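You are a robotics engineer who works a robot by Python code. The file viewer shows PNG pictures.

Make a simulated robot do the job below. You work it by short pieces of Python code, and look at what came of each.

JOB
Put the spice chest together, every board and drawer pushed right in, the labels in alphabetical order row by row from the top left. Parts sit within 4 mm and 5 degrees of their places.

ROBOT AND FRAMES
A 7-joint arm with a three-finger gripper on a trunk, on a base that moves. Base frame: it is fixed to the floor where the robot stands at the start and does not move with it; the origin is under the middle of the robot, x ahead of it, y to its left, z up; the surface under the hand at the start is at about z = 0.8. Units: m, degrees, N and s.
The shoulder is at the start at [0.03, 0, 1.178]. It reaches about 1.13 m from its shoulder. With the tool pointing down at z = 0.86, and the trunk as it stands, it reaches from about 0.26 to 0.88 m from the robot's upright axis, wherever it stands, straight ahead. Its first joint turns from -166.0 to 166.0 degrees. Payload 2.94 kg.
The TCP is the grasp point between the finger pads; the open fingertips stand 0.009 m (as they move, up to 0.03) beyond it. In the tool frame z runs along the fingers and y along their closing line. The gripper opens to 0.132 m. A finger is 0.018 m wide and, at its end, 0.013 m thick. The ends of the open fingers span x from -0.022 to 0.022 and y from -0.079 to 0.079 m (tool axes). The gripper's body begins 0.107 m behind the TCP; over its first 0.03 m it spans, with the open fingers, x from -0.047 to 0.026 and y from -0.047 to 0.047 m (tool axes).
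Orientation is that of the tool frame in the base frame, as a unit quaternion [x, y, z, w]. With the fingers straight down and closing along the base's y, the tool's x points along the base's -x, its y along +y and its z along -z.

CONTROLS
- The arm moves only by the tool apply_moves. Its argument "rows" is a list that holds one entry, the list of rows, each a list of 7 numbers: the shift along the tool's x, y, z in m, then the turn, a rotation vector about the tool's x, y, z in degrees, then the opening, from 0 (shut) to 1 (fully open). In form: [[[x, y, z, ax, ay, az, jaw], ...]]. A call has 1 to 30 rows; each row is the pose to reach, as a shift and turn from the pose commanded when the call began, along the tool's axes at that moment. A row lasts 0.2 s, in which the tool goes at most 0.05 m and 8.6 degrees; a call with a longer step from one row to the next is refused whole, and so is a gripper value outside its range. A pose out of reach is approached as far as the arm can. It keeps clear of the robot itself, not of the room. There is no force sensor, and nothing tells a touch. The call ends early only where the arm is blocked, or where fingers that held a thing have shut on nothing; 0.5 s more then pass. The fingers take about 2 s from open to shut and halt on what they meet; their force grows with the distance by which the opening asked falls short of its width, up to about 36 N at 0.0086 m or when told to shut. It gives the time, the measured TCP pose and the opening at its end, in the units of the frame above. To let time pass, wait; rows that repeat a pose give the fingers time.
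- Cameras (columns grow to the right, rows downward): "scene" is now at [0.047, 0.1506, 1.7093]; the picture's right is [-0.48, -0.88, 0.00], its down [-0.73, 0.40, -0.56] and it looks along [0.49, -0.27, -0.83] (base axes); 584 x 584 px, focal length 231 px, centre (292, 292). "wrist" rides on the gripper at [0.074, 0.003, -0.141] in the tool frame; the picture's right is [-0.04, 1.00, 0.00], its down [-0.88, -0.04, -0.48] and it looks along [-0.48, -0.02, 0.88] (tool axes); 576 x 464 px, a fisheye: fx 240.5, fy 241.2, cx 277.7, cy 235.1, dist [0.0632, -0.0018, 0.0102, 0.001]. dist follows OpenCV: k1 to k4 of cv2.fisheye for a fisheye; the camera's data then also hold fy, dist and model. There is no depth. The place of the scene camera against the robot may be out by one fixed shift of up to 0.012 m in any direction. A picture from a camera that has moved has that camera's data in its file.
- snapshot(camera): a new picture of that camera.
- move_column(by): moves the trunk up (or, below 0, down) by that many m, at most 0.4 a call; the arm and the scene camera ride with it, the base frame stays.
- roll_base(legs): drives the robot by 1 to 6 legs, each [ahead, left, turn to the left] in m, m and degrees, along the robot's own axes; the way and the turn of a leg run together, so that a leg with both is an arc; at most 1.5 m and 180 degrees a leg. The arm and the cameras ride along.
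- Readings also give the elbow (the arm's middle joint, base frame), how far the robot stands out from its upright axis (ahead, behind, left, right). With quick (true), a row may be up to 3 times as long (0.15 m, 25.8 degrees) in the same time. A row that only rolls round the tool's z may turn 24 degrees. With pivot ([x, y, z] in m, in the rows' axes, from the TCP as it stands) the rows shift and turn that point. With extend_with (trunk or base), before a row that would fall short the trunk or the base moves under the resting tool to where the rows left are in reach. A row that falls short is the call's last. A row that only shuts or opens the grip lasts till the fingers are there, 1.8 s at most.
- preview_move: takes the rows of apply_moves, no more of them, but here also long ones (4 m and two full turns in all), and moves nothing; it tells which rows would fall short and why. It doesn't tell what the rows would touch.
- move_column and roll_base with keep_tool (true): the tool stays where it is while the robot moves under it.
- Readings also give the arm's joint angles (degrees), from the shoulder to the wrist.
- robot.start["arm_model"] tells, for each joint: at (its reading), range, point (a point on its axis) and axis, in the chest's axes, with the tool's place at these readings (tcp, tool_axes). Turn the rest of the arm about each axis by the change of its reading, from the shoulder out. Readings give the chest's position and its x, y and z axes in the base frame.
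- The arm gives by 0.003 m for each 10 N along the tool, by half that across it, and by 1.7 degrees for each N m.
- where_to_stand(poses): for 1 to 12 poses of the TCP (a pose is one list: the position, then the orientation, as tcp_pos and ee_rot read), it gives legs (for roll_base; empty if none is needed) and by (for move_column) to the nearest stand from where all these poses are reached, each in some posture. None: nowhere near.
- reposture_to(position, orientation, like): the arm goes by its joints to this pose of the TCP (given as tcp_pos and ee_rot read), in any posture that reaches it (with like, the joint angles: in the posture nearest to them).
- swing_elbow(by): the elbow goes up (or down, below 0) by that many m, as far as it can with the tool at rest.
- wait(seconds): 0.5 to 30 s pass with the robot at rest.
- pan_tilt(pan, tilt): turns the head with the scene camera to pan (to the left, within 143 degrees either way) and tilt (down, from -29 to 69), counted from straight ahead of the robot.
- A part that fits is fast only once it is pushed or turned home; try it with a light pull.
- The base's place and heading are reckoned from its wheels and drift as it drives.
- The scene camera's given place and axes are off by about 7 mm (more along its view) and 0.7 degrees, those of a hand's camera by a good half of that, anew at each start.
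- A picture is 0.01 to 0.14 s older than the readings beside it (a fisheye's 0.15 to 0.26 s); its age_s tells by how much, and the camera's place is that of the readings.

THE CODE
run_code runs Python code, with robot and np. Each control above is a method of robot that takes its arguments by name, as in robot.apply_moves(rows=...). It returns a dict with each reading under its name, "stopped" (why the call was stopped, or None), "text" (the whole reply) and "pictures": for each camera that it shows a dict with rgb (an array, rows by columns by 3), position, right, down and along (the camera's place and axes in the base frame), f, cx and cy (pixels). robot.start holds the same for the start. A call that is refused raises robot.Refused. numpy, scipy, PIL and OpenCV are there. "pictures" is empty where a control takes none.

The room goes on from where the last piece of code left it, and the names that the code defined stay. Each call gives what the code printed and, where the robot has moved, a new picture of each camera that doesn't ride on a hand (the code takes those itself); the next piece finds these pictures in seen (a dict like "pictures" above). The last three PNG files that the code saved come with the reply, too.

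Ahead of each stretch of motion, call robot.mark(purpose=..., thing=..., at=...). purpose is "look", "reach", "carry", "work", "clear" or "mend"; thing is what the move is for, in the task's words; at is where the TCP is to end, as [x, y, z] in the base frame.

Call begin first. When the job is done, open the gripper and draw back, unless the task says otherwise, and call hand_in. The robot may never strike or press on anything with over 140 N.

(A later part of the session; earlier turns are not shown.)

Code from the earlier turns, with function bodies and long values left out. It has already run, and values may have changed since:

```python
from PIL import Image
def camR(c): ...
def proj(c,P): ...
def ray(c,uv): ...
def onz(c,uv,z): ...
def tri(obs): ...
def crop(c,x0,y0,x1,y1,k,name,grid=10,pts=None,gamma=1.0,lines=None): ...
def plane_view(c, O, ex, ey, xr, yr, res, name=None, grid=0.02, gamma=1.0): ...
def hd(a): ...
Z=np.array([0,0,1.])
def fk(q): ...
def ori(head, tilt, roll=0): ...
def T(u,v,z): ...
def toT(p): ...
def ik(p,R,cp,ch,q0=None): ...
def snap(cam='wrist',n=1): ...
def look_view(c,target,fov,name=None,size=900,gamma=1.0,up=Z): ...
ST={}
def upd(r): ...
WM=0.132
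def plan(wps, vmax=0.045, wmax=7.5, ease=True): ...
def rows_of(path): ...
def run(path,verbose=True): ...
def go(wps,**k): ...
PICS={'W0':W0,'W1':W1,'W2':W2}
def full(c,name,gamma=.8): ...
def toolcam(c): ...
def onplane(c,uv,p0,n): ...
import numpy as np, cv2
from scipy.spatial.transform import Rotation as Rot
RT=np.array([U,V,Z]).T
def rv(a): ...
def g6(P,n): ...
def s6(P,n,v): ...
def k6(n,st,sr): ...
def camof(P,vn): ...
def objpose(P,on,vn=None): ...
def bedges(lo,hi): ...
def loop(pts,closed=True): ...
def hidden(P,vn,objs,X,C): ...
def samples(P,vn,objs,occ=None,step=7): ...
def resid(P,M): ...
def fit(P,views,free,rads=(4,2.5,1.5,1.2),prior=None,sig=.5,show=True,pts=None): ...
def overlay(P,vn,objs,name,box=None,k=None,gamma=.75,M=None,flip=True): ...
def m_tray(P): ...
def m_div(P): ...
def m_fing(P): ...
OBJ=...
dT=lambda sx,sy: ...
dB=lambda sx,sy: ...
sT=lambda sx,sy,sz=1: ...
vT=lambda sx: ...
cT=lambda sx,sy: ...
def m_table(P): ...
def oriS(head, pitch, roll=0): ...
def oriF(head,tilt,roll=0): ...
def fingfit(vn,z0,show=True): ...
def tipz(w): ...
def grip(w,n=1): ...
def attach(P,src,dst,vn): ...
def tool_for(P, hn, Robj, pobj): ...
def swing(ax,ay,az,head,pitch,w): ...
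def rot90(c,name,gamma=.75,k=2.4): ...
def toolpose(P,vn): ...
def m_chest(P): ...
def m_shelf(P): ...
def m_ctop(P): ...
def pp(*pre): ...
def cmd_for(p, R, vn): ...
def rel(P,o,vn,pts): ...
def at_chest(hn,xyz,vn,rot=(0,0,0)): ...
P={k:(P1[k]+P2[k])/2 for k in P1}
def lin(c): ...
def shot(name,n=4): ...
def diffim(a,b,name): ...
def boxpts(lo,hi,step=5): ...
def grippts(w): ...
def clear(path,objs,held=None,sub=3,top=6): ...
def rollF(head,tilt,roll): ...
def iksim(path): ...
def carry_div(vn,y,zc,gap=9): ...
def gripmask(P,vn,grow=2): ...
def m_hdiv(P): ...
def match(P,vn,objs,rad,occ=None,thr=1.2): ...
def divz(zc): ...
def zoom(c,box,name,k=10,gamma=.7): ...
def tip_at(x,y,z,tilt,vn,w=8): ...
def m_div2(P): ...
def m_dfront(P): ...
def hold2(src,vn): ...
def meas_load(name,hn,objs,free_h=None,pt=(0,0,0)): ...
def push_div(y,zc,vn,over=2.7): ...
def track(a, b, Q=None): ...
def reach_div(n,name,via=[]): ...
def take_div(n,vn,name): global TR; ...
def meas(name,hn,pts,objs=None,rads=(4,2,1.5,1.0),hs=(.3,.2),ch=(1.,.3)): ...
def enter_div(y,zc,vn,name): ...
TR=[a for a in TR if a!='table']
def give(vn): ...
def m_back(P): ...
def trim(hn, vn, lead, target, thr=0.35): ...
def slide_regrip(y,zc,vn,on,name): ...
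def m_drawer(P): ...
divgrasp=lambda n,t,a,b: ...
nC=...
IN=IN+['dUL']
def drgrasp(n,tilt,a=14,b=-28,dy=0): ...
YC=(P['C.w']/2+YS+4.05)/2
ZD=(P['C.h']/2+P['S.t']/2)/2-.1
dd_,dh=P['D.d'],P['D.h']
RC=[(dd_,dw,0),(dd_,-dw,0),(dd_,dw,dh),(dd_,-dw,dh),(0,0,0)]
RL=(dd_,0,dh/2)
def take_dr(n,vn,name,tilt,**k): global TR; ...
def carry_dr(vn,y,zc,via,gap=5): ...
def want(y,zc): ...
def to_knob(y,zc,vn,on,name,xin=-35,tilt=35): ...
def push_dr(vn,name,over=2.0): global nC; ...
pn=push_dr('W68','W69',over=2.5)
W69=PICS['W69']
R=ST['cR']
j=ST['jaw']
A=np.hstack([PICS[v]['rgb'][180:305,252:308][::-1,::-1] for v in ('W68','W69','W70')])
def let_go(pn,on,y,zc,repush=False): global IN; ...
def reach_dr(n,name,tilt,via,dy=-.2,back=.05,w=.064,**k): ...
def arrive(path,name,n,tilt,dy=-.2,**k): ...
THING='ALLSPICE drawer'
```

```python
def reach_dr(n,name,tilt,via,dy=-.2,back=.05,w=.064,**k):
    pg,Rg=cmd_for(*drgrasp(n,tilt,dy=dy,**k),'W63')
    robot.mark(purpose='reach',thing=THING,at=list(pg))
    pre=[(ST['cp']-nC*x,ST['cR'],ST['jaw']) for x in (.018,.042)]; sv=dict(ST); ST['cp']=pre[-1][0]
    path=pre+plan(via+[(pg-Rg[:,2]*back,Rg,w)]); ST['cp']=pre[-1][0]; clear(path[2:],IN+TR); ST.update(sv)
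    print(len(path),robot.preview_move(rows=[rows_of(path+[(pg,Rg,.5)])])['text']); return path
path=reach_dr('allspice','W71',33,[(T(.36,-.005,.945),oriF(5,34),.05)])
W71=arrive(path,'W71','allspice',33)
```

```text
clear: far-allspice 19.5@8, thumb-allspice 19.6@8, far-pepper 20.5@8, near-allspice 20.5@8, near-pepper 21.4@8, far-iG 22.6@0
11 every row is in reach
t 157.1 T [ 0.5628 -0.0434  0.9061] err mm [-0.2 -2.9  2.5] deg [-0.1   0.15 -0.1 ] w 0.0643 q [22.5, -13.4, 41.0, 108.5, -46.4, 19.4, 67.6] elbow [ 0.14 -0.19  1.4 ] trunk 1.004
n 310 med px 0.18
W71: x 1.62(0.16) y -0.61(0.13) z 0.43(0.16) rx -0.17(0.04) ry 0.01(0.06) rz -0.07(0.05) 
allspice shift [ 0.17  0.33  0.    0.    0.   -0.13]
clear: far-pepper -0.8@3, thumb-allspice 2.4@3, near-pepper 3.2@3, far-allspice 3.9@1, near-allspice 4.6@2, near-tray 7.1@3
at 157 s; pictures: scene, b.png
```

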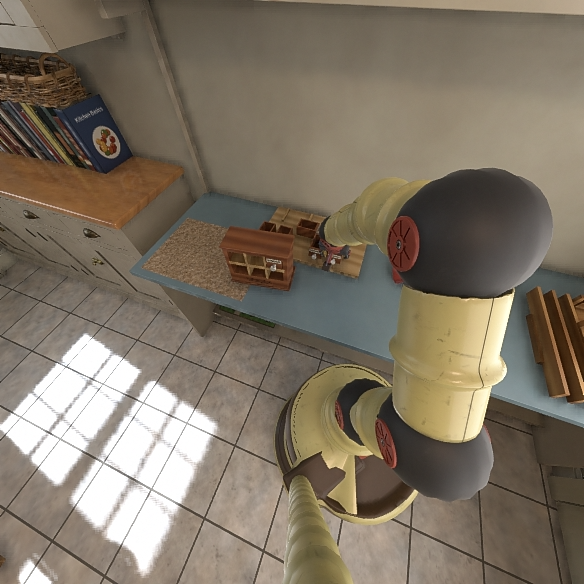

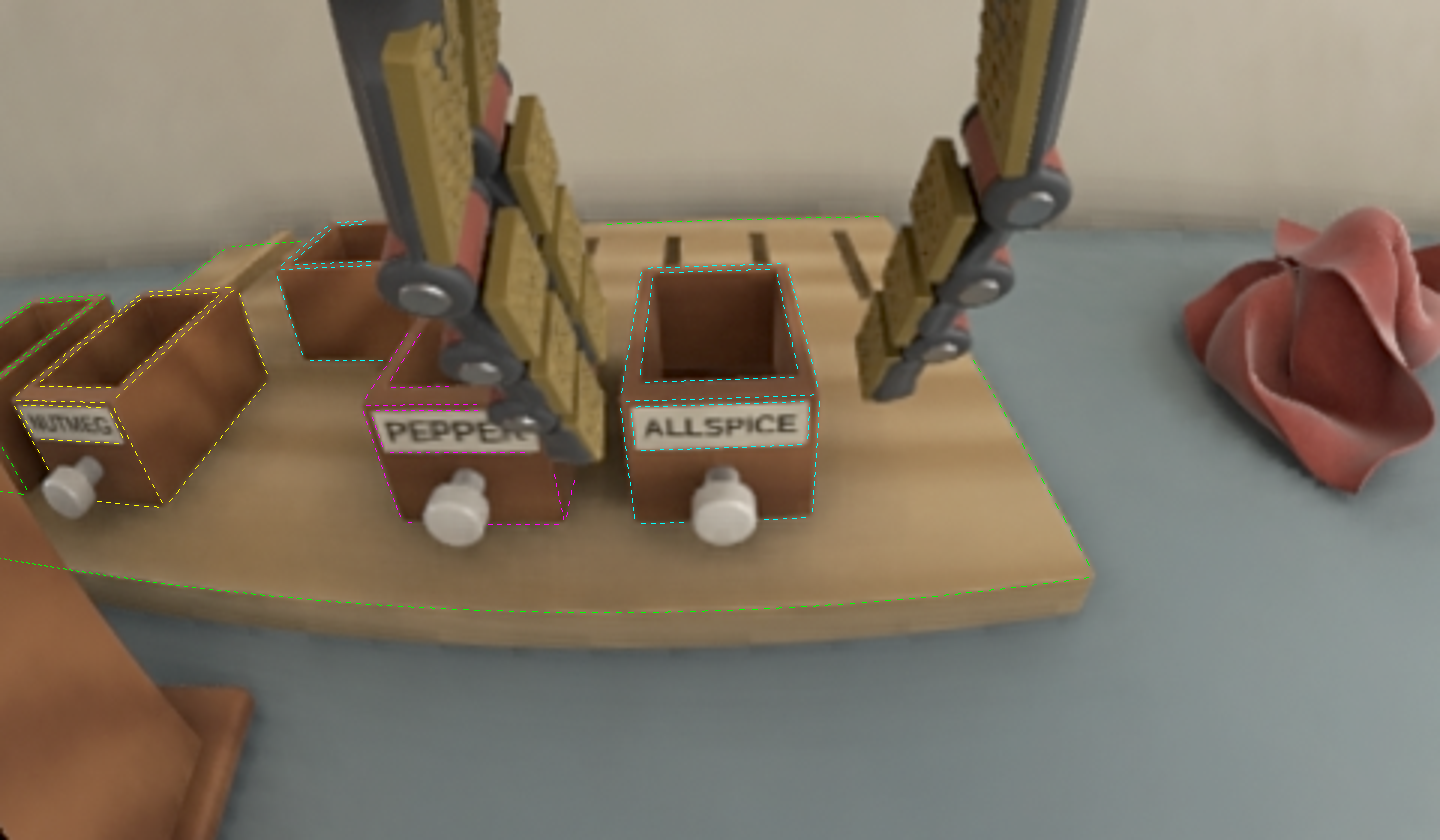

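```python
r=take_dr('allspice','W71','W72',33,dy=-.9); OBJ['hr']['boost']=2; overlay(P,'W72',TR+['hr'],'b.png',box=(40,60,520,340))
def avgview(name,vns):
    # mean offset between command and true pose (relative to the chest) over several views
    dp=[];dR=[]
    for v in vns:
        R,p=toolpose(P,v); c=PICS[v]; dp.append(p-toT(c['cp'])*1000); dR.append(R@c['cR'].T@RT)
    c=dict(PICS[vns[-1]]); c['tp']=(Rot.from_matrix(dR).mean().as_matrix()@RT.T@c['cR'],toT(c['cp'])*1000+np.mean(dp,0)); PICS[name]=c; s6(P,name,np.zeros(6)); return name
avgview('AUL',['W58','W59','W60','W61'])
path=carry_dr('AUL',YC,ZD,lambda s,m,Re:[(T(s[0]-.03,s[1],s[2]+.045),None,None),(T(.285,.01,m[2]-.005),Re,None)])
print(len(path),robot.preview_move(rows=[rows_of(path)])['text']); clear(path[1:],IN+TR,'hr',top=9)
```

```text
clear: far-pepper -0.1@3, thumb-allspice 3.1@3, near-pepper 3.2@3, far-allspice 3.7@1, near-allspice 4.2@2, near-tray 7.1@3
t 159.4 T [ 0.5866 -0.0374  0.8615] err mm [-0.9  0.8  1.1] deg [-0.08 -0.25 -0.25] w 0.0564 q [23.4, -11.4, 49.7, 101.3, -55.2, 16.5, 76.0] elbow [ 0.17 -0.17  1.37] trunk 1.0047
n 67 med px 0.24
hr: x 4.85(0.55) y 0.18(0.25) z -45.20(0.29) rx 0.07(0.38) ry -0.13(0.17) rz -0.57(0.34) 
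17 every row is in reach
clear: far-pepper 3.8@0, held-chest 6.0@15, held-tray 7.1@0, held-ishelf 7.3@15, held-dUL 7.6@15, near-pepper 8.0@0, held-dLL 14.7@15, near-tray 15.5@0, held-pepper 21.3@1
at 159 s; pictures: scene, b.png
```

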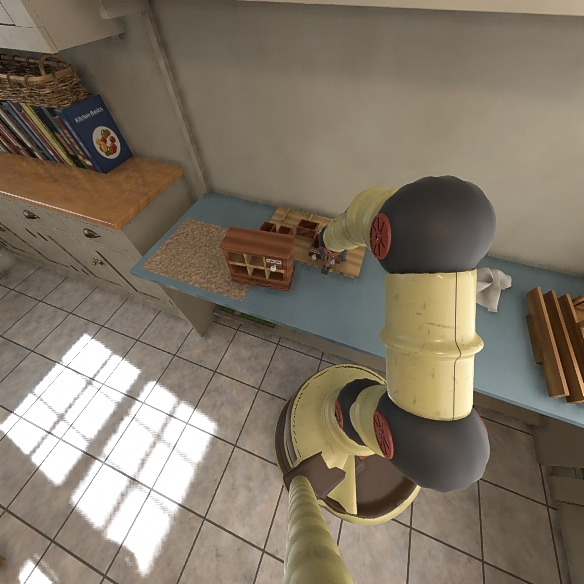

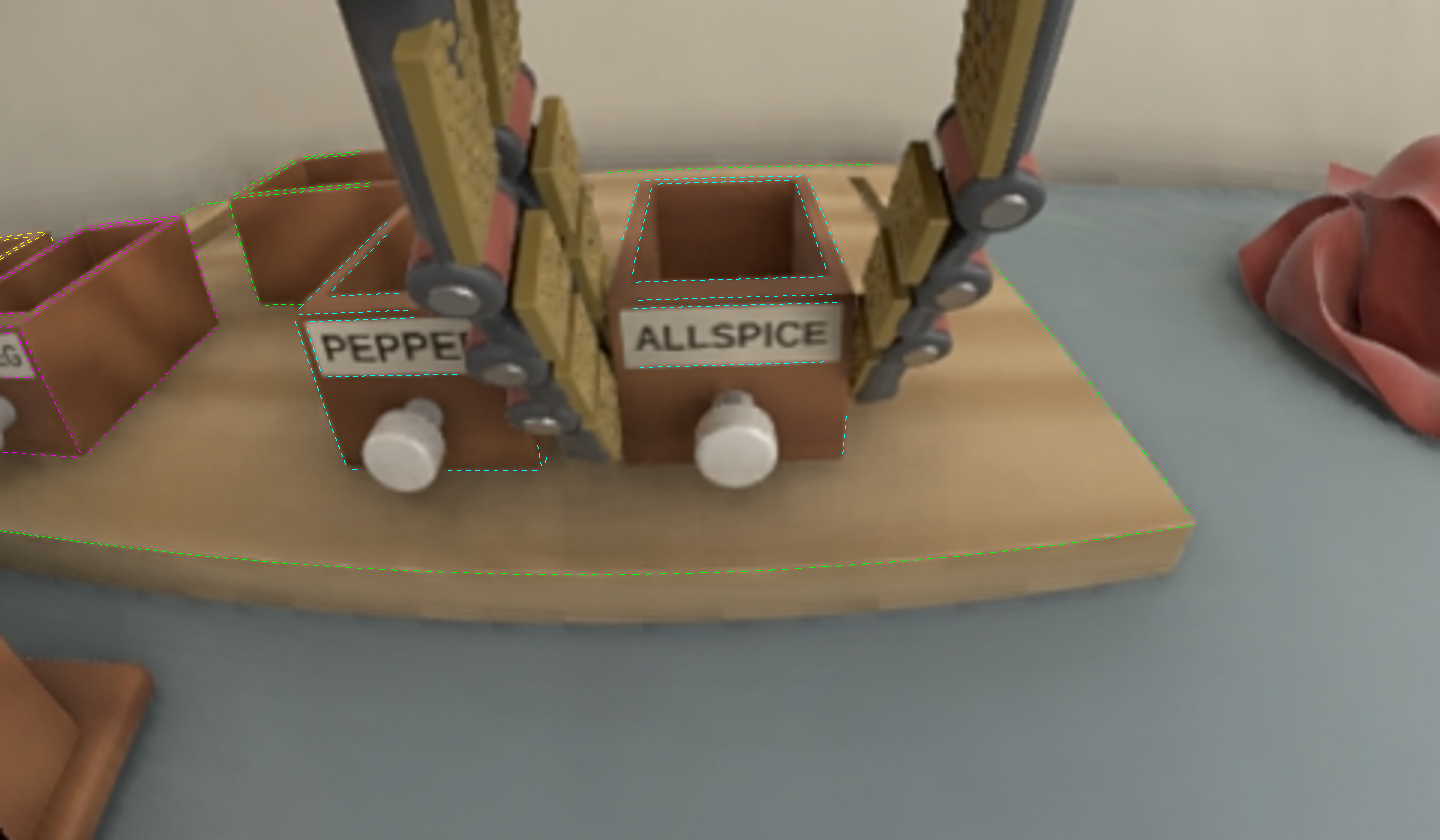

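```python
path=carry_dr('AUL',YC,ZD,lambda s,m,Re:[(T(s[0]-.03,s[1],s[2]+.045),None,None),(T(.285,.01,m[2]-.005),Re,None)],gap=3)
clear(path[1:],['iG'],'hr',top=2)
r=run(path); W73=meas('W73','hr',RC,hs=(1,.5),ch=(.7,.2)); overlay(P,'W73',IN+TR+['hr'],'a.png',box=(90,110,440,340)); want(YC,ZD); zoom(W73,(225,235,325,300),'b.png',12)
```

```text
clear: held-iG 23.7@11, held-table 24.8@0
t 163.9 T [0.2841 0.2476 0.9678] err mm [ 0.2 -1.7 -0.5] deg [-0.   -0.05 -0.14] w 0.0564 q [-29.9, -11.7, 40.1, 97.1, -42.0, 50.1, 96.8] elbow [ 0.07 -0.14  1.4 ] trunk 1.0051
n 184 med px 0.33
W73: x 0.67(0.67) y -1.13(0.62) z -0.53(0.21) rx -0.29(0.06) ry -0.16(0.09) rz 0.07(0.11) 
hr: x 4.28(0.46) y 0.03(0.21) z -44.95(0.22) rx 0.06(0.26) ry -0.11(0.11) rz -0.50(0.24) 
chest: x 389.60(0.52) y 197.97(0.53) rz 8.65(0.14) 
[[ -4.17  93.34   7.17]
 [ -3.85  37.33   7.26]
 [ -4.27  93.42  54.77]
 [ -3.95  37.41  54.87]
 [-92.12  64.83   7.03]] [-0.1  -0.12  0.33]
cell y 95.45876435701592 37.45876435701592 z 6.764156919606133 56.66415691960613
at 164 s; pictures: scene, a.png, b.png
```

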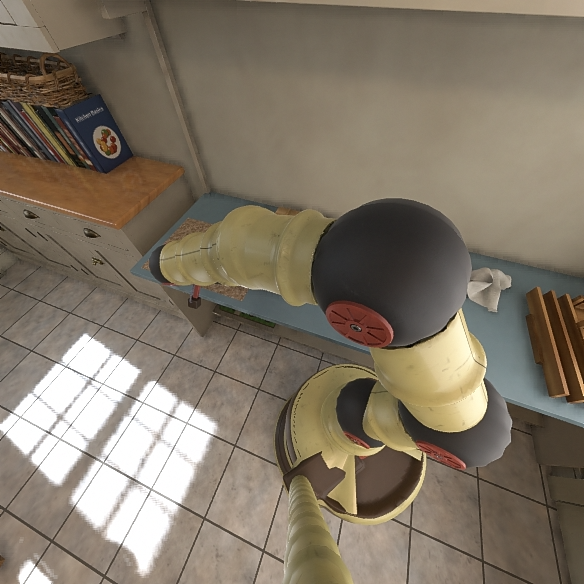

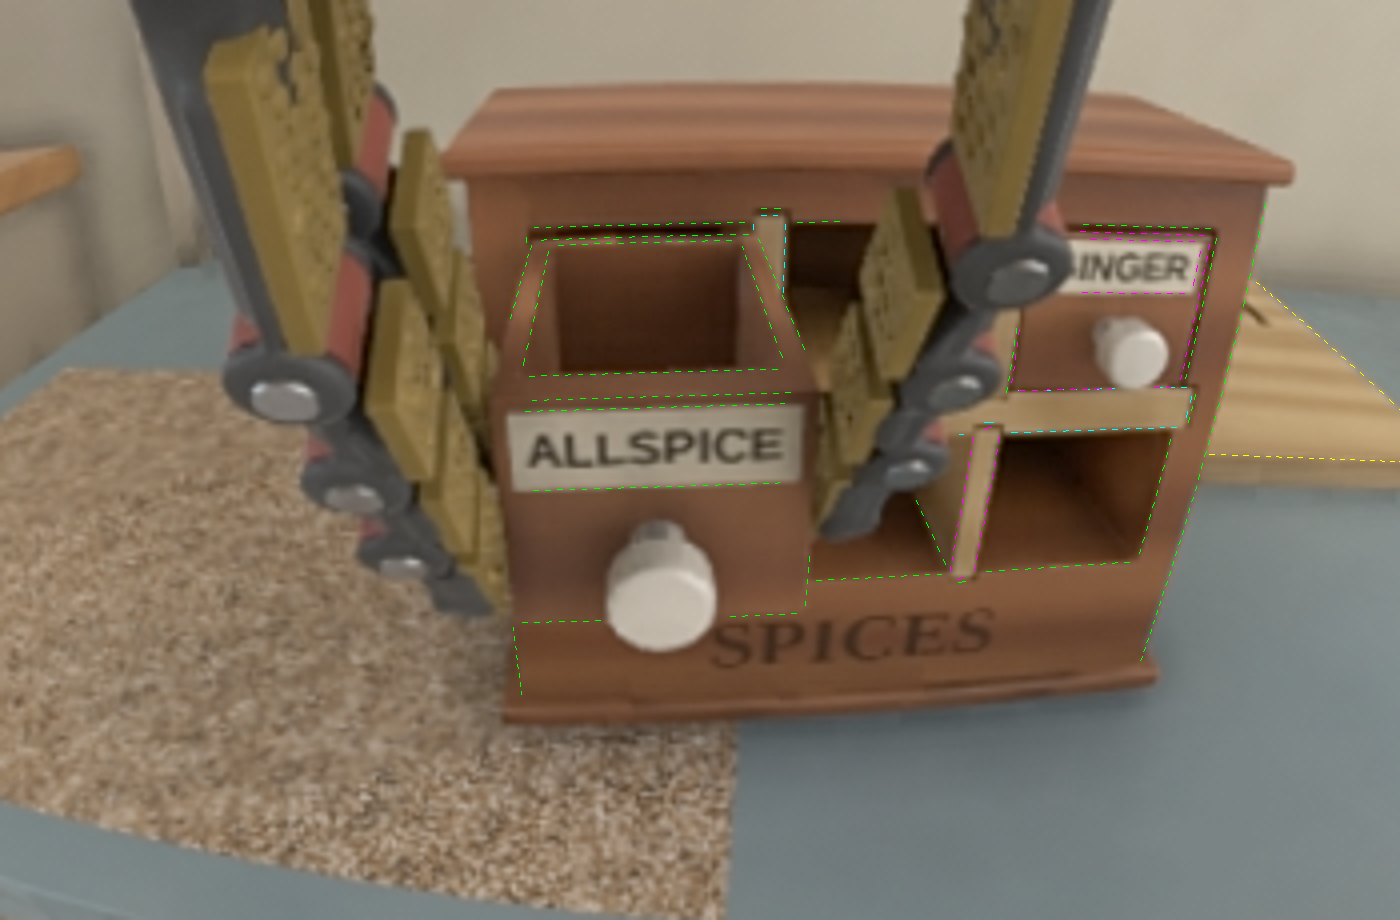

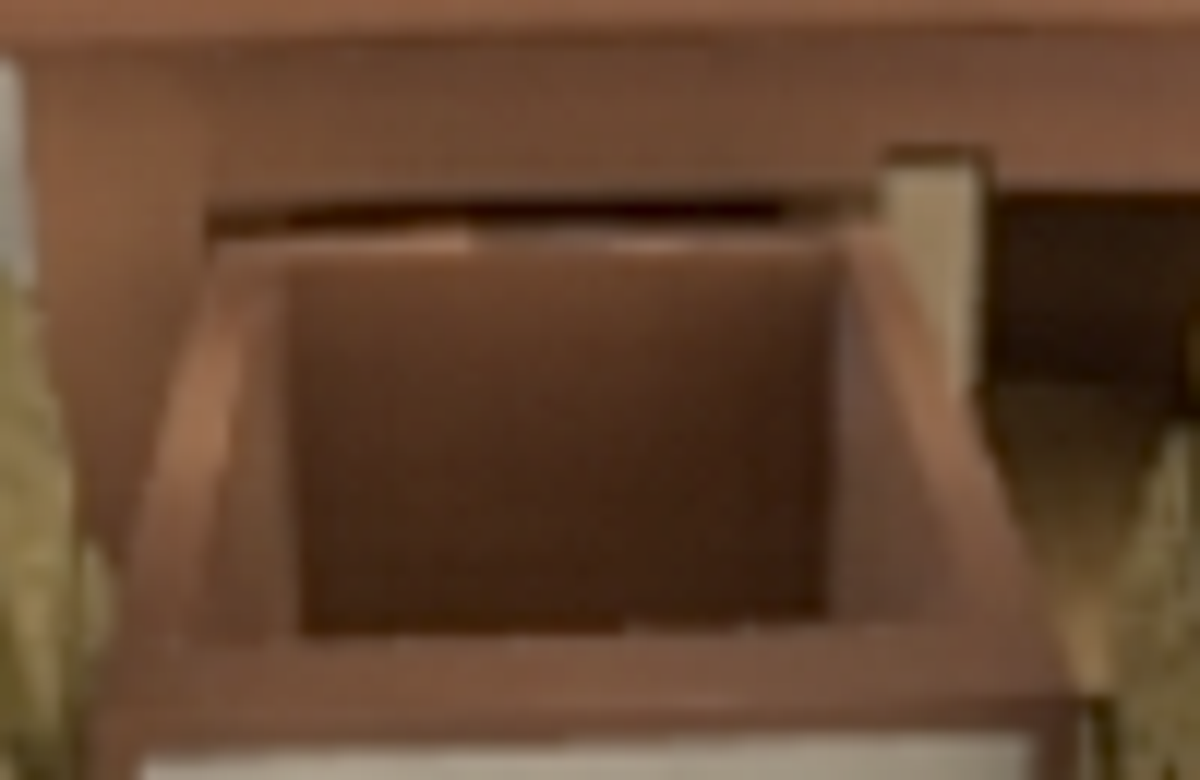

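```python
robot.mark(purpose='work',thing=THING,at=list(at_chest('hr',(-36,YC,ZD-dh/2),None)[0]))
r=run([trim('hr','W73',RL,(x,YC+.2,ZD))+(ST['jaw'],) for x in (-1.5,1.2,4)])
W74=meas('W74','hr',RC,hs=(.1,.05),ch=(.7,.2)); want(YC,ZD); zoom(W74,(225,235,325,300),'a.png',12)
```

```text
t 164.8 T [0.293  0.2506 0.9693] err mm [ 1.3 -1.2  0.3] deg [-0.24 -0.   -0.21] w 0.0564 q [-29.0, -10.9, 39.9, 96.4, -41.9, 49.8, 95.9] elbow [ 0.08 -0.13  1.4 ] trunk 1.0051
n 192 med px 0.35
W74: x -0.49(0.67) y -1.19(0.61) z -1.05(0.20) rx -0.30(0.05) ry -0.10(0.09) rz -0.02(0.11) 
hr: x 4.28(0.09) y 0.01(0.07) z -44.91(0.06) rx 0.06(0.05) ry -0.13(0.05) rz -0.50(0.05) 
chest: x 389.86(0.52) y 198.44(0.53) rz 8.49(0.14) 
[[  2.46  94.26   7.22]
 [  2.82  38.24   7.37]
 [  2.42  94.39  54.82]
 [  2.78  38.38  54.98]
 [-85.47  65.69   7.23]] [-0.16 -0.05  0.37]
cell y 95.45876435701592 37.45876435701592 z 6.764156919606133 56.66415691960613
at 165 s; pictures: scene, a.png
```

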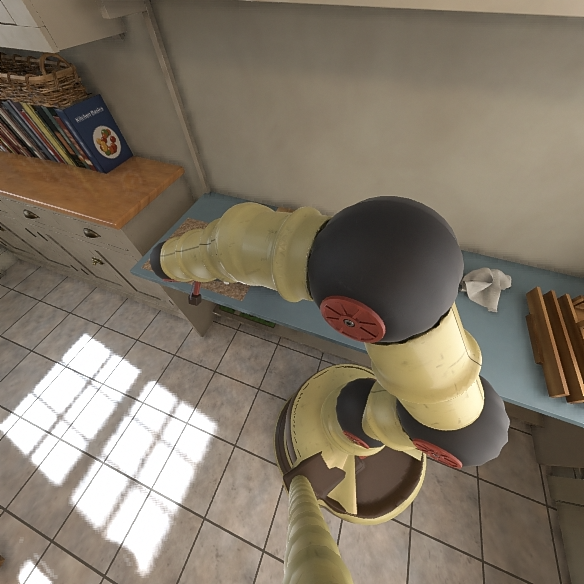

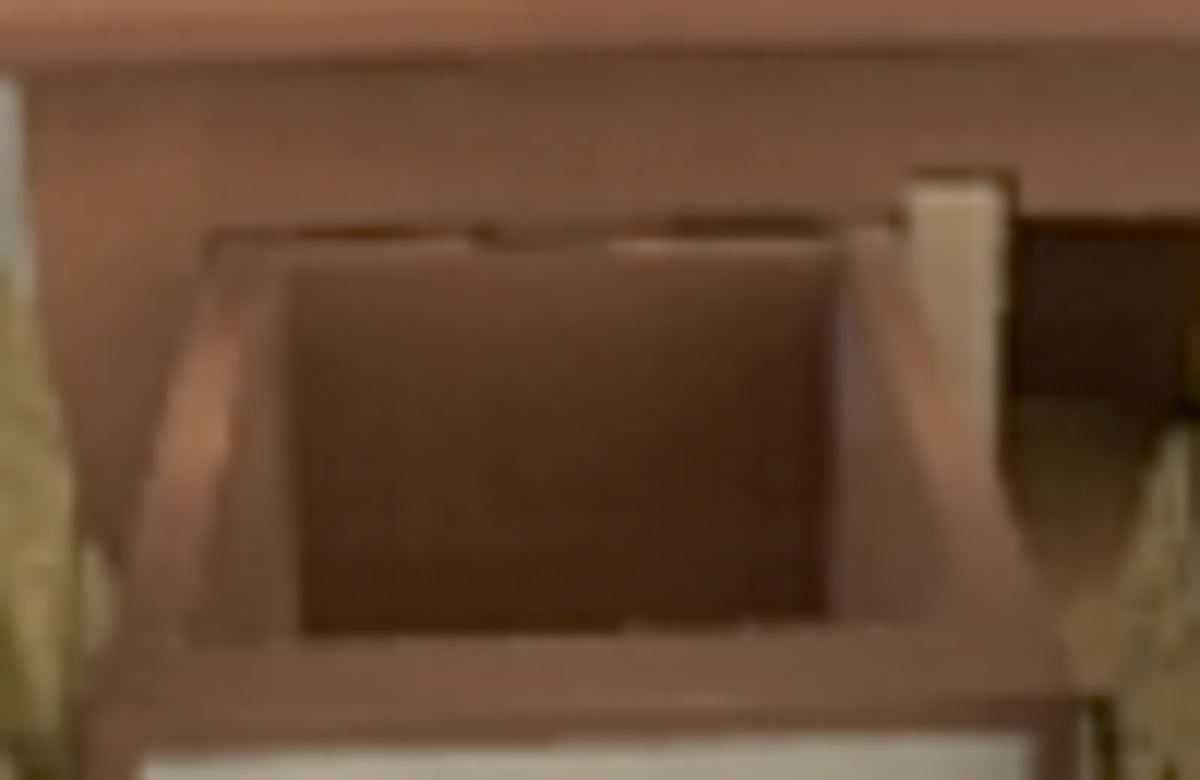

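```python
r=run([trim('hr','W74',RL,(x,YC,ZD))+(ST['jaw'],) for x in (3.5,6.5)])
W75=meas('W75','hr',RC,hs=(.05,.03),ch=(.7,.2))
if rel(P,'hr','W75',[RL])[0][0,0]>4.8:
    W76=to_knob(YC,ZD,'W75','iA','W76'); overlay(P,'W76',IN+TR+['iA'],'a.png',box=(70,110,480,340))
    if .016<ST['r']['width']<.0195:
        pn=push_dr('W76','W77',over=2.5); overlay(PICS['W77']['Q'],'W77',IN+TR+['hk'],'b.png',box=(40,110,450,340))
```

```text
t 165.7 T [0.2953 0.2516 0.9692] err mm [-0.1 -1.5 -0.4] deg [-0.24 -0.    0.16] w 0.0564 q [-28.6, -10.7, 39.8, 96.2, -41.9, 49.7, 95.5] elbow [ 0.08 -0.13  1.4 ] trunk 1.0051
n 188 med px 0.34
W75: x 0.78(0.66) y -0.61(0.61) z 0.00(0.19) rx -0.23(0.05) ry -0.03(0.08) rz 0.21(0.11) 
hr: x 4.28(0.05) y 0.01(0.04) z -44.90(0.04) rx 0.06(0.03) ry -0.13(0.03) rz -0.50(0.03) 
chest: x 389.55(0.52) y 198.75(0.53) rz 8.33(0.14) 
[[  7.34  95.05   8.73]
 [  7.9   39.04   8.81]
 [  7.34  95.12  56.34]
 [  7.9   39.11  56.42]
 [-80.49  66.16   8.78]] [-0.09  0.01  0.57]
clear: far-chest 5.1@4, thumb-dUL 17.0@4, thumb-chest 26.7@3, near-chest 26.8@4
t 169.1 T [0.3083 0.2529 0.9582] err mm [ 0.3 -2.3  0.8] deg [-0.28  0.05 -0.19] w 0.0175 q [-28.1, -8.9, 39.7, 96.5, -45.5, 49.1, 99.7] elbow [ 0.08 -0.12  1.4 ] trunk 1.0051
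n 185 med px 0.36
W76: x 0.88(0.62) y -0.70(0.61) z 0.50(0.15) rx -0.32(0.05) ry -0.18(0.08) rz -0.23(0.11) 
chest: x 389.37(0.52) y 199.19(0.53) rz 8.61(0.13) 
iA: x -35.29(1.42) y 66.46(1.00) z 6.78(0.47) ry -0.18(0.65) rz 0.02(0.70) 
clear: far-chest 8.4@4, thumb-dUL 17.1@4, far-ishelf 22.6@4, thumb-ishelf 22.6@4
t 170.5 T [0.3435 0.26   0.9585] err mm [-3.1 -1.1  1.2] deg [-0.28  0.05 -0.19] w 0.0175 q [-24.1, -6.6, 39.2, 94.2, -45.5, 47.1, 96.1] elbow [ 0.09 -0.11  1.39] trunk 1.0051
n 225 med px 0.36
W77: x -0.65(0.96) y -0.15(0.65) z -0.37(0.11) rx -0.12(0.04) ry -0.03(0.07) rz -0.06(0.14) 
chest: x 390.58(0.83) y 198.94(0.59) rz 8.50(0.15) 
hk: x 35.98(0.83) z -35.52(0.30) 
W77 part [[-1.47 67.45 25.59]] arm give [-3.12 -1.05  0.57]
at 171 s; pictures: scene, a.png, b.png
```

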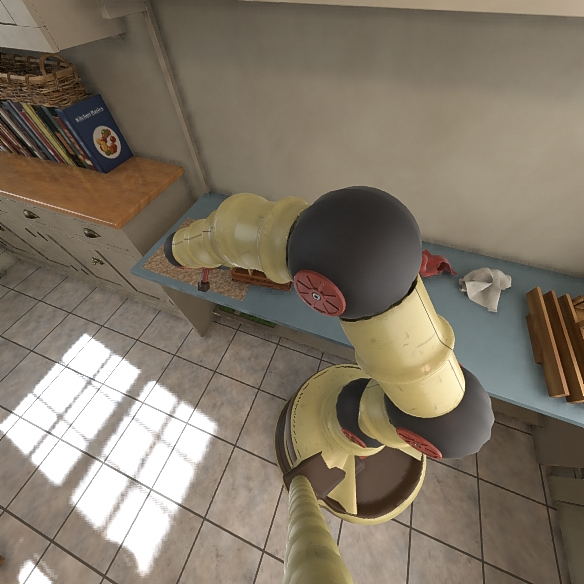

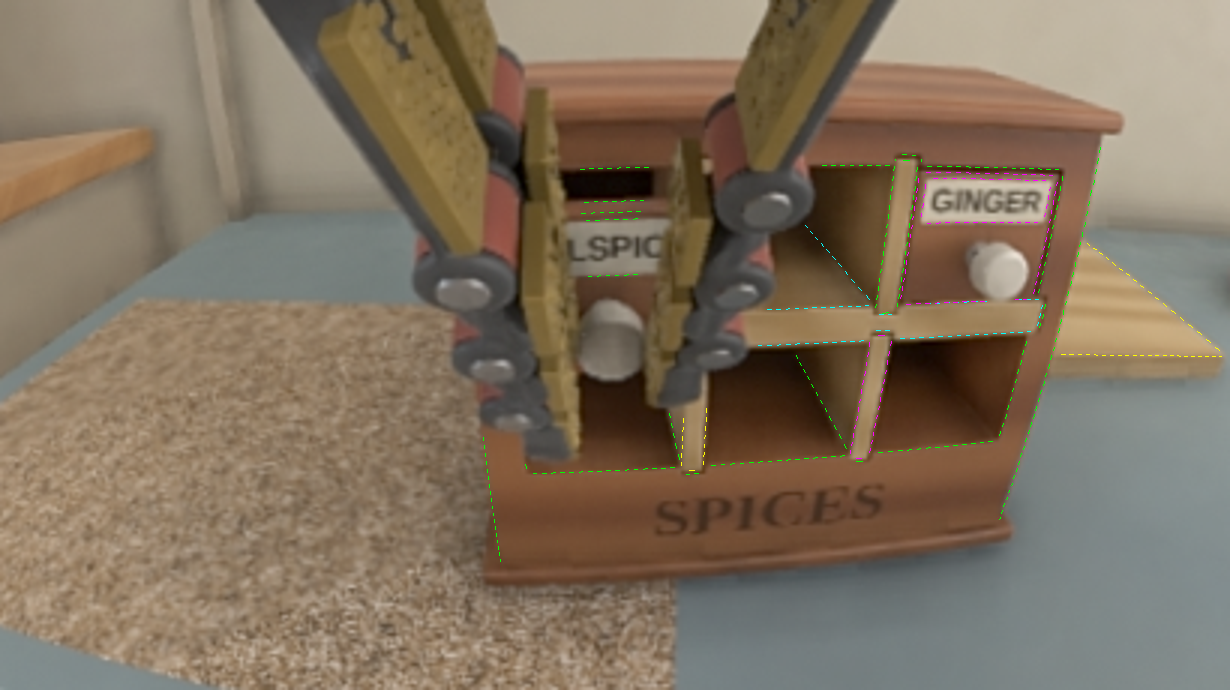

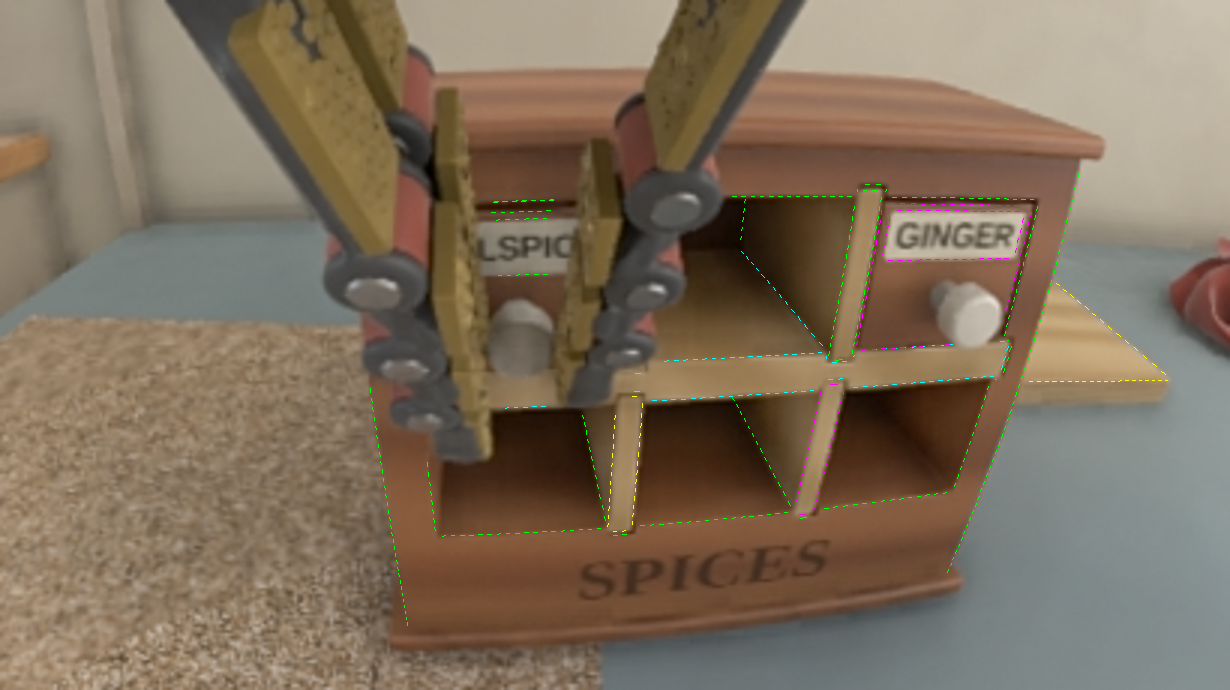

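```python
c=PICS['W77']
overlay(c['Q'],'W77',IN+['hk'],'a.png',(130,100,430,340))
zoom(c,(130,100,430,340),'b.png',4)
```

```text
at 171 s; pictures: a.png, b.png
```

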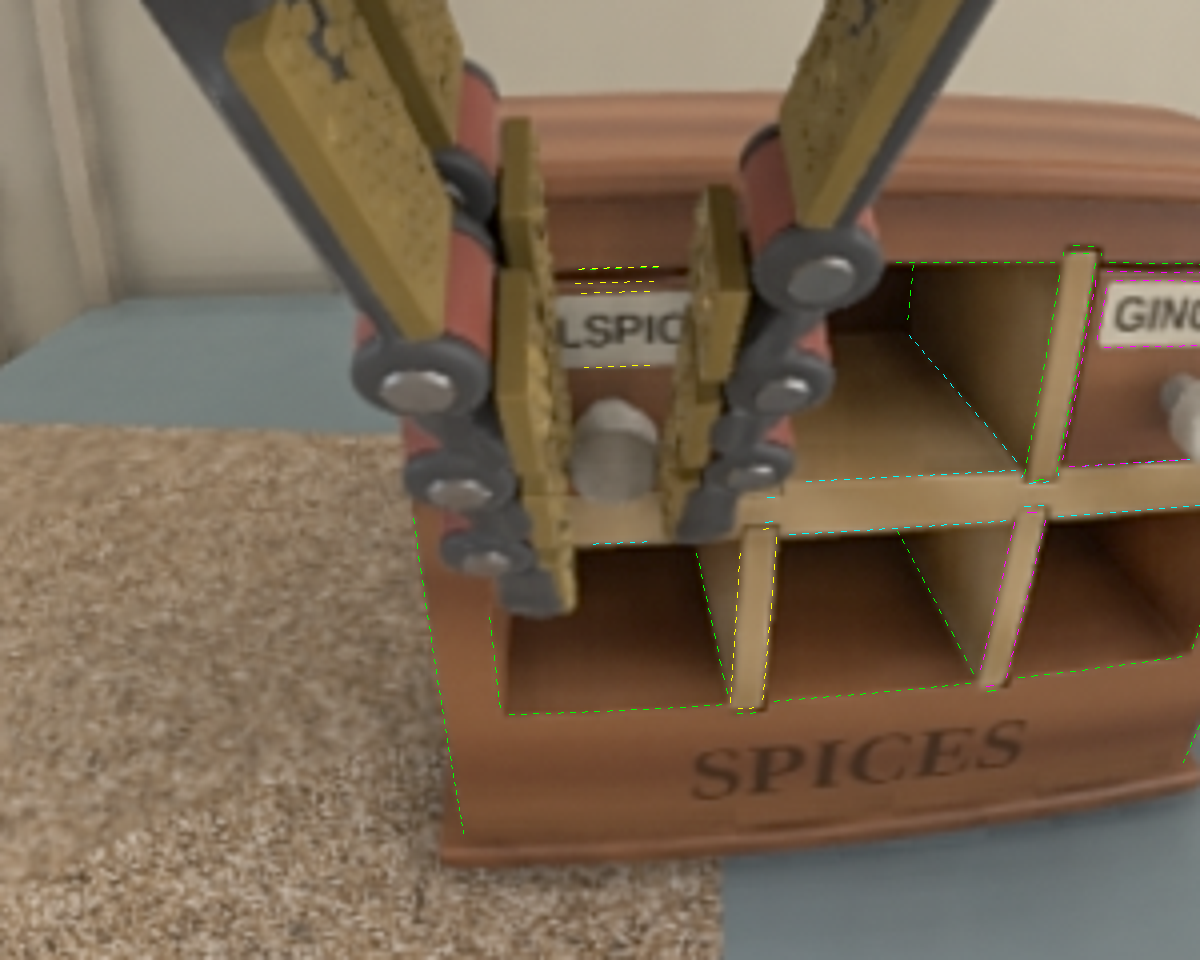

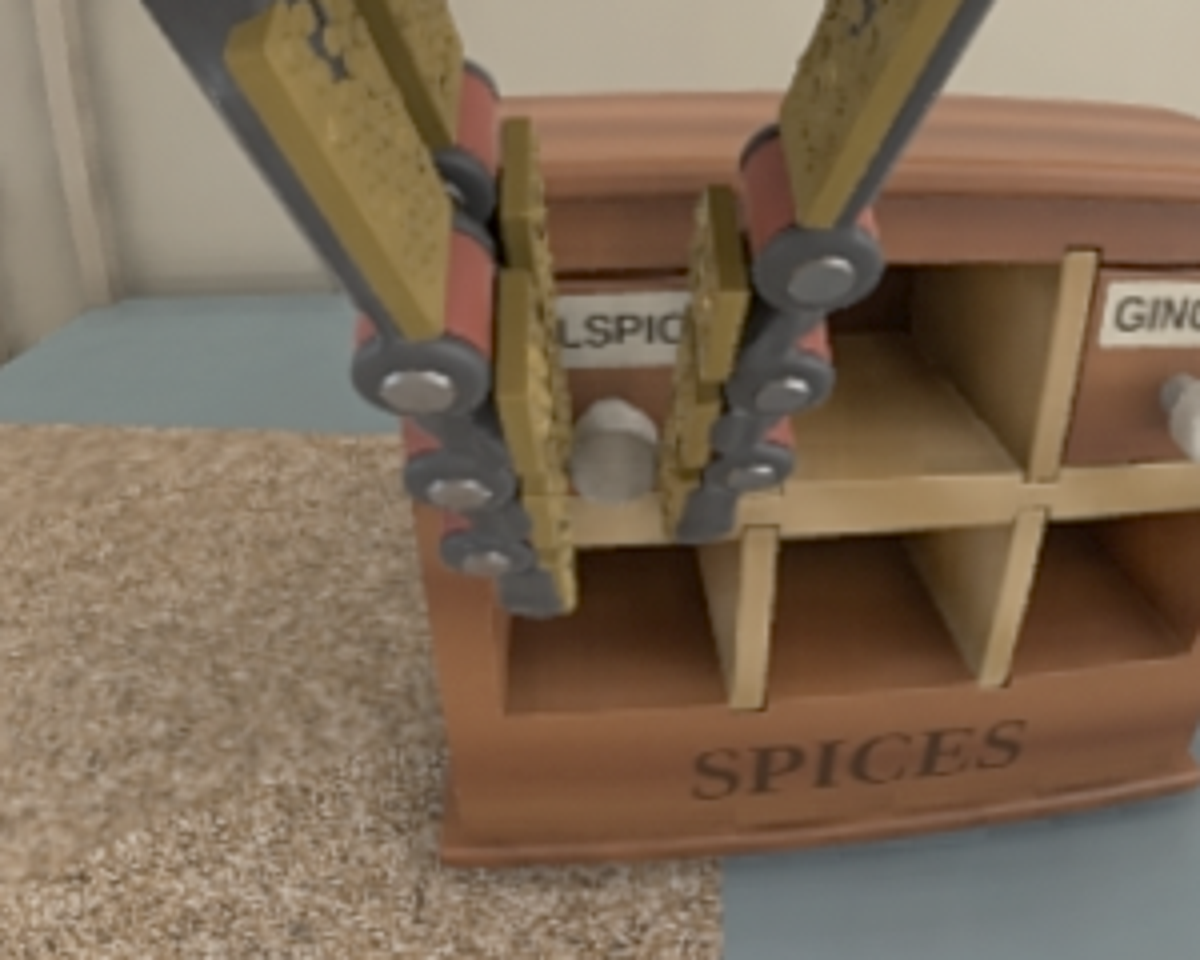

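```python
Rc=objpose(P,'chest')[0]
for v in ['W%d'%i for i in range(64,78)]:
    if v in PICS:
        c=PICS[v]; Q=c.get('Q',P)
        try:
            print(v,'cmd x',((toT(c['cp'])*1000-objpose(P,'chest')[1])@Rc).round(1),'true-cmd',((toolpose(Q,v)[1]-toT(c['cp'])*1000)@Rc).round(2),'read-cmd',((c['tp'][1]-toT(c['cp'])*1000)@Rc).round(2), 'chest',g6(Q,'chest').round(2)[[0,1,5]])
        except Exception as e: print(v,e)
print((toT(ST['p']-ST['cp'])*1000)@Rc, (pn-ST['cp'])@nC*1000)
```

```text
W64 cmd x [ 151.9 -344.3  -54. ] true-cmd [0.89 0.58 1.58] read-cmd [ 0.18 -0.31  1.11] chest [389.37 199.19   8.61]
W65 cmd x [-96.3 -67.1  55.4] true-cmd [ 0.15 -0.19  1.18] read-cmd [-0.5  -0.2   0.51] chest [389.37 199.19   8.61]
W66 cmd x [-91.4 -66.9  54.8] true-cmd [ 1.14  0.7  -0.5 ] read-cmd [-0.08  0.49  0.04] chest [389.37 199.19   8.61]
W67 cmd x [-86.9 -68.1  56.4] true-cmd [ 0.37 -0.26 -0.21] read-cmd [-0.35  0.04 -0.07] chest [389.37 199.19   8.61]
W68 cmd x [-71.7 -68.   41.6] true-cmd [ 1.54 -0.22 -0.12] read-cmd [ 0.31  0.44 -0.14] chest [389.37 199.19   8.61]
W69 cmd x [-32.6 -67.9  41.6] true-cmd [-0.48 -1.2   0.14] read-cmd [-1.84 -0.44  0.11] chest [390.23 197.49   8.61]
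W70 cmd x [-37.6 -67.9  41.6] true-cmd [ 3.02 -1.8   0.03] read-cmd [ 0.75 -0.76  0.93] chest [390.44 197.41   8.76]
W71 cmd x [ 135.8 -263.   -12.1] true-cmd [ 1.44 -1.91  1.08] read-cmd [-0.06 -1.06  0.66] chest [389.37 199.19   8.61]
W72 cmd x [ 160.5 -264.3  -55.3] true-cmd [0.75 0.35 0.95] read-cmd [-0.28  0.19  0.24] chest [389.37 199.19   8.61]
W73 cmd x [-96.9  65.3  52.7] true-cmd [ 0.45 -1.76 -0.68] read-cmd [-0.04 -0.55 -0.15] chest [389.37 199.19   8.61]
W74 cmd x [-88.8  66.6  53.4] true-cmd [-0.37 -1.44 -1.21] read-cmd [ 0.29 -0.34 -0.16] chest [389.37 199.19   8.61]
W75 cmd x [-84.9  67.3  54. ] true-cmd [ 0.68 -1.2  -0.27] read-cmd [ 0.   -0.47 -0.28] chest [389.37 199.19   8.61]
W76 cmd x [-72.1  67.5  41.7] true-cmd [ 0.83 -1.56  0.6 ] read-cmd [ 0.06 -0.74  0.11] chest [389.37 199.19   8.61]
W77 cmd x [-33.1  67.5  41.7] true-cmd [-3.13 -1.05  0.57] read-cmd [-2.46 -0.99  0.95] chest [390.58 198.94   8.5 ]
[-3.2284 -0.6014  1.1821] -5.167828590872042
at 171 s; pictures: none, as the robot has not moved
```

```python
c=PICS['W77'];Q=c['Q'];cam=camof(Q,'W77');Rc,pc=objpose(Q,'chest')
plane_view(cam,pc,-Rc[:,1],-Rc[:,2],(-100,0),(-65,15),.1,'a.png',10,.7)
```

```text
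at 171 s; pictures: a.png
```

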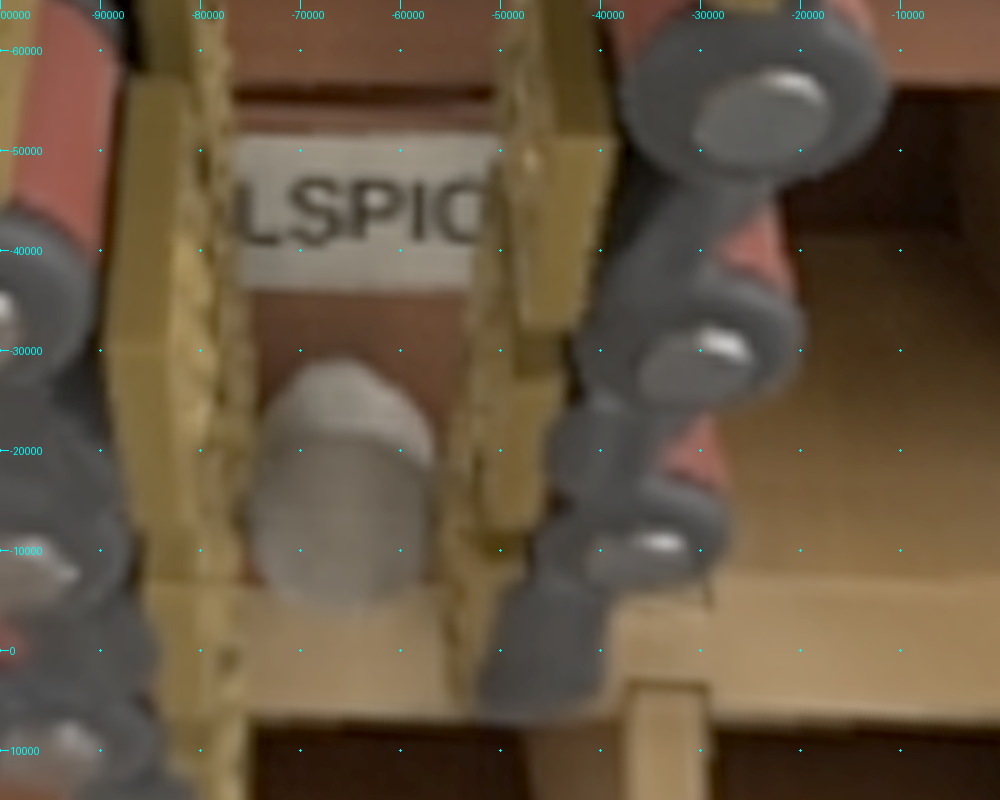

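```python
c=PICS['W69'];Q=c['Q'];cam=camof(Q,'W69');Rc,pc=objpose(Q,'chest')
plane_view(cam,pc,-Rc[:,1],-Rc[:,2],(10,110),(-65,15),.1,'a.png',10,.7)
print({k:round(v,2) for k,v in P.items() if k.startswith('D.')})
```

```text
{'D.w': 56.01, 'D.d': 88.11, 'D.h': 47.61, 'D.t': 4.72, 'D.tf': 9.35, 'D.lw': 50.39, 'D.l0': 30.08, 'D.l1': 45.68, 'D.kz': 18.8}
at 171 s; pictures: a.png
```

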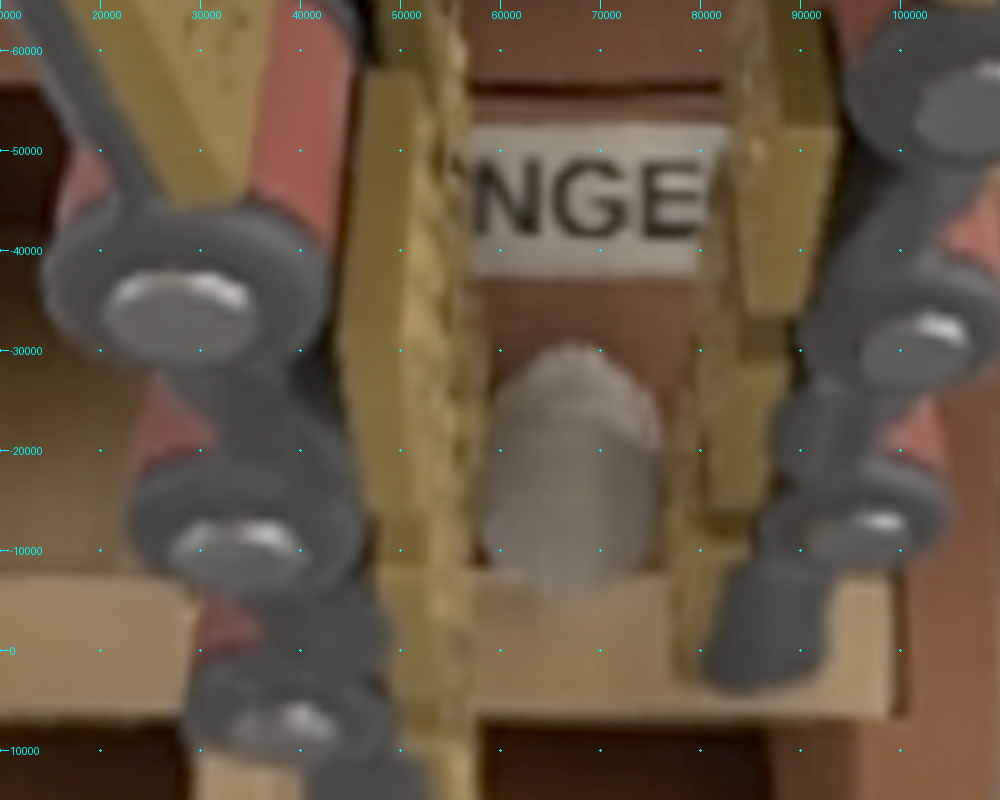

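```python
robot.mark(purpose='work',thing=THING,at=list(ST['cp']+nC*.003))
run([(ST['cp']+nC*.003,ST['cR'],ST['jaw'])])
c=meas_load('W78','hk',IN+TR,{'hk.x':1,'hk.z':.5},pt=(0,0,P['D.kz']))
track('W77','W78')
Q=c['Q'];cam=camof(Q,'W78');Rc,pc=objpose(Q,'chest')
plane_view(cam,pc,-Rc[:,1],-Rc[:,2],(-100,0),(-65,15),.1,'a.png',10,.7)
```

```text
t 171.2 T [0.3492 0.2625 0.9579] err mm [-0.4  1.1  0.6] deg [-0.07  0.11 -0.12] w 0.0175 q [-23.4, -6.3, 39.0, 93.9, -45.2, 46.7, 95.3] elbow [ 0.09 -0.1   1.39] trunk 1.0048
n 240 med px 0.39
W78: x -1.55(0.96) y -2.64(0.64) z 0.62(0.10) rx -0.36(0.04) ry 0.06(0.08) rz 0.38(0.14) 
chest: x 390.71(0.83) y 199.79(0.59) rz 7.99(0.15) 
hk: x 35.90(0.83) z -35.61(0.32) 
W78 part [[ 1.51 66.62 25.45]] arm give [-2.12 -1.41  0.69]
W77 W78 hand vs room [6.16 1.07 0.57 0.07 0.13 0.04] hand vs chest [ 1.6  -1.82  0.33 -0.11 -0.    1.47] chest moved [ 4.56  2.89  0.24  0.18  0.13 -1.43] (np.int64(589), np.int64(16), np.int64(41), np.int64(71))
at 171 s; pictures: scene, a.png
```

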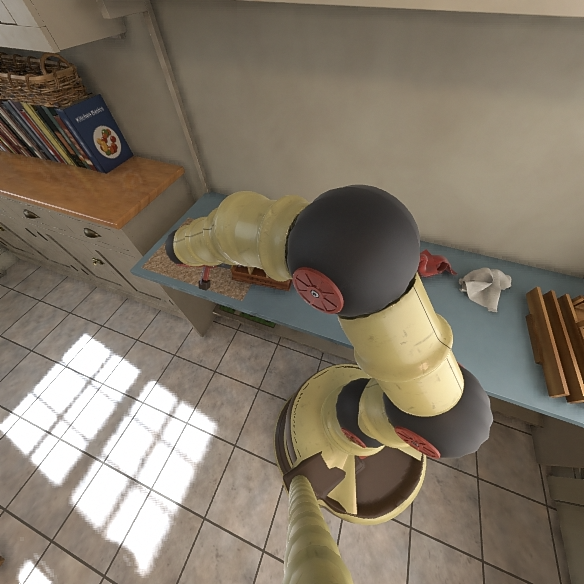

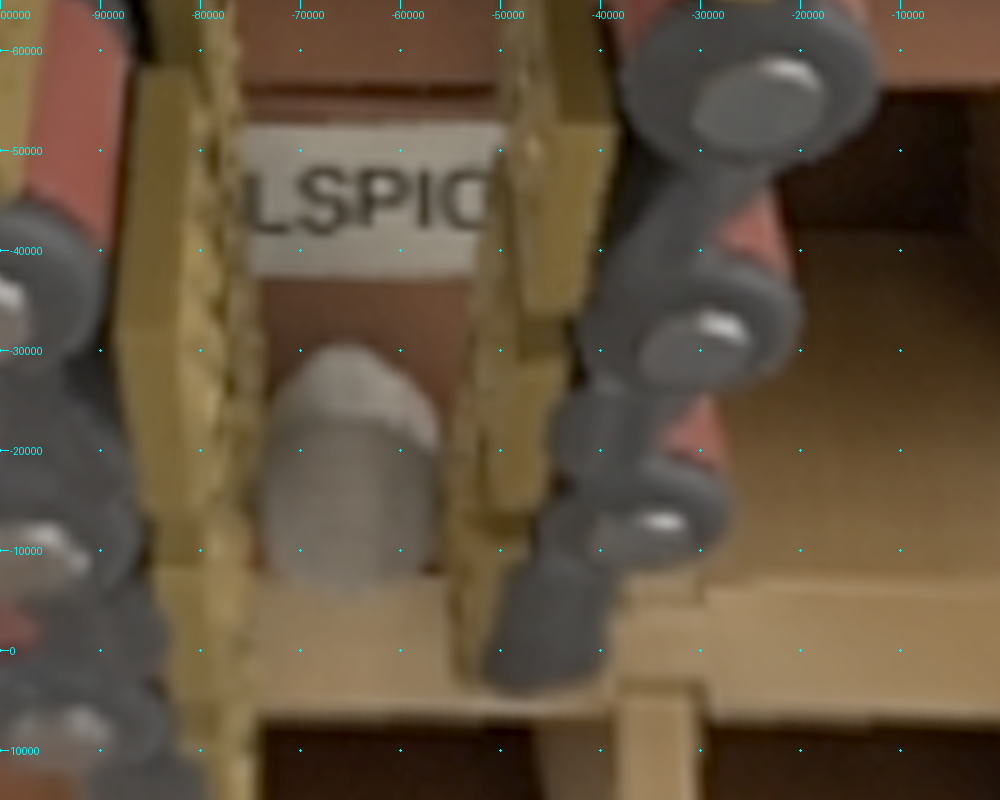

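```python
s6(P,'iA',(1.3,YC,ZD-24.95,0,0,0))
print(g6(P,'W76').round(2),g6(P,'W75').round(2),g6(P,'W74').round(2))
PICS['W78'].pop('load',None)
Q=dict(P); s6(Q,'W78',np.mean([g6(P,v) for v in ('W74','W75','W76')],0))
fit(Q,{'W78':IN+['iA']+TR},{**k6('W78',.6,.15),'chest.x':4,'chest.y':2,'chest.rz':1.5,'iG.x':2,'iA.x':2},rads=(5,3,1.5,1.1))
overlay(Q,'W78',IN+['iA']+TR,'a.png',(60,100,400,340))
```

```text
[ 0.88 -0.7   0.5  -0.32 -0.18 -0.23] [ 0.78 -0.61  0.   -0.23 -0.03  0.21] [-0.49 -1.19 -1.05 -0.3  -0.1  -0.02]
n 242 med px 0.38
W78: x 0.10(0.55) y -0.37(0.55) z 0.71(0.10) rx -0.27(0.04) ry -0.08(0.07) rz 0.01(0.10) 
chest: x 392.33(0.51) y 201.97(0.53) rz 7.48(0.12) 
iG: x 0.81(0.19) 
iA: x 1.27(0.47) 
at 171 s; pictures: a.png
```

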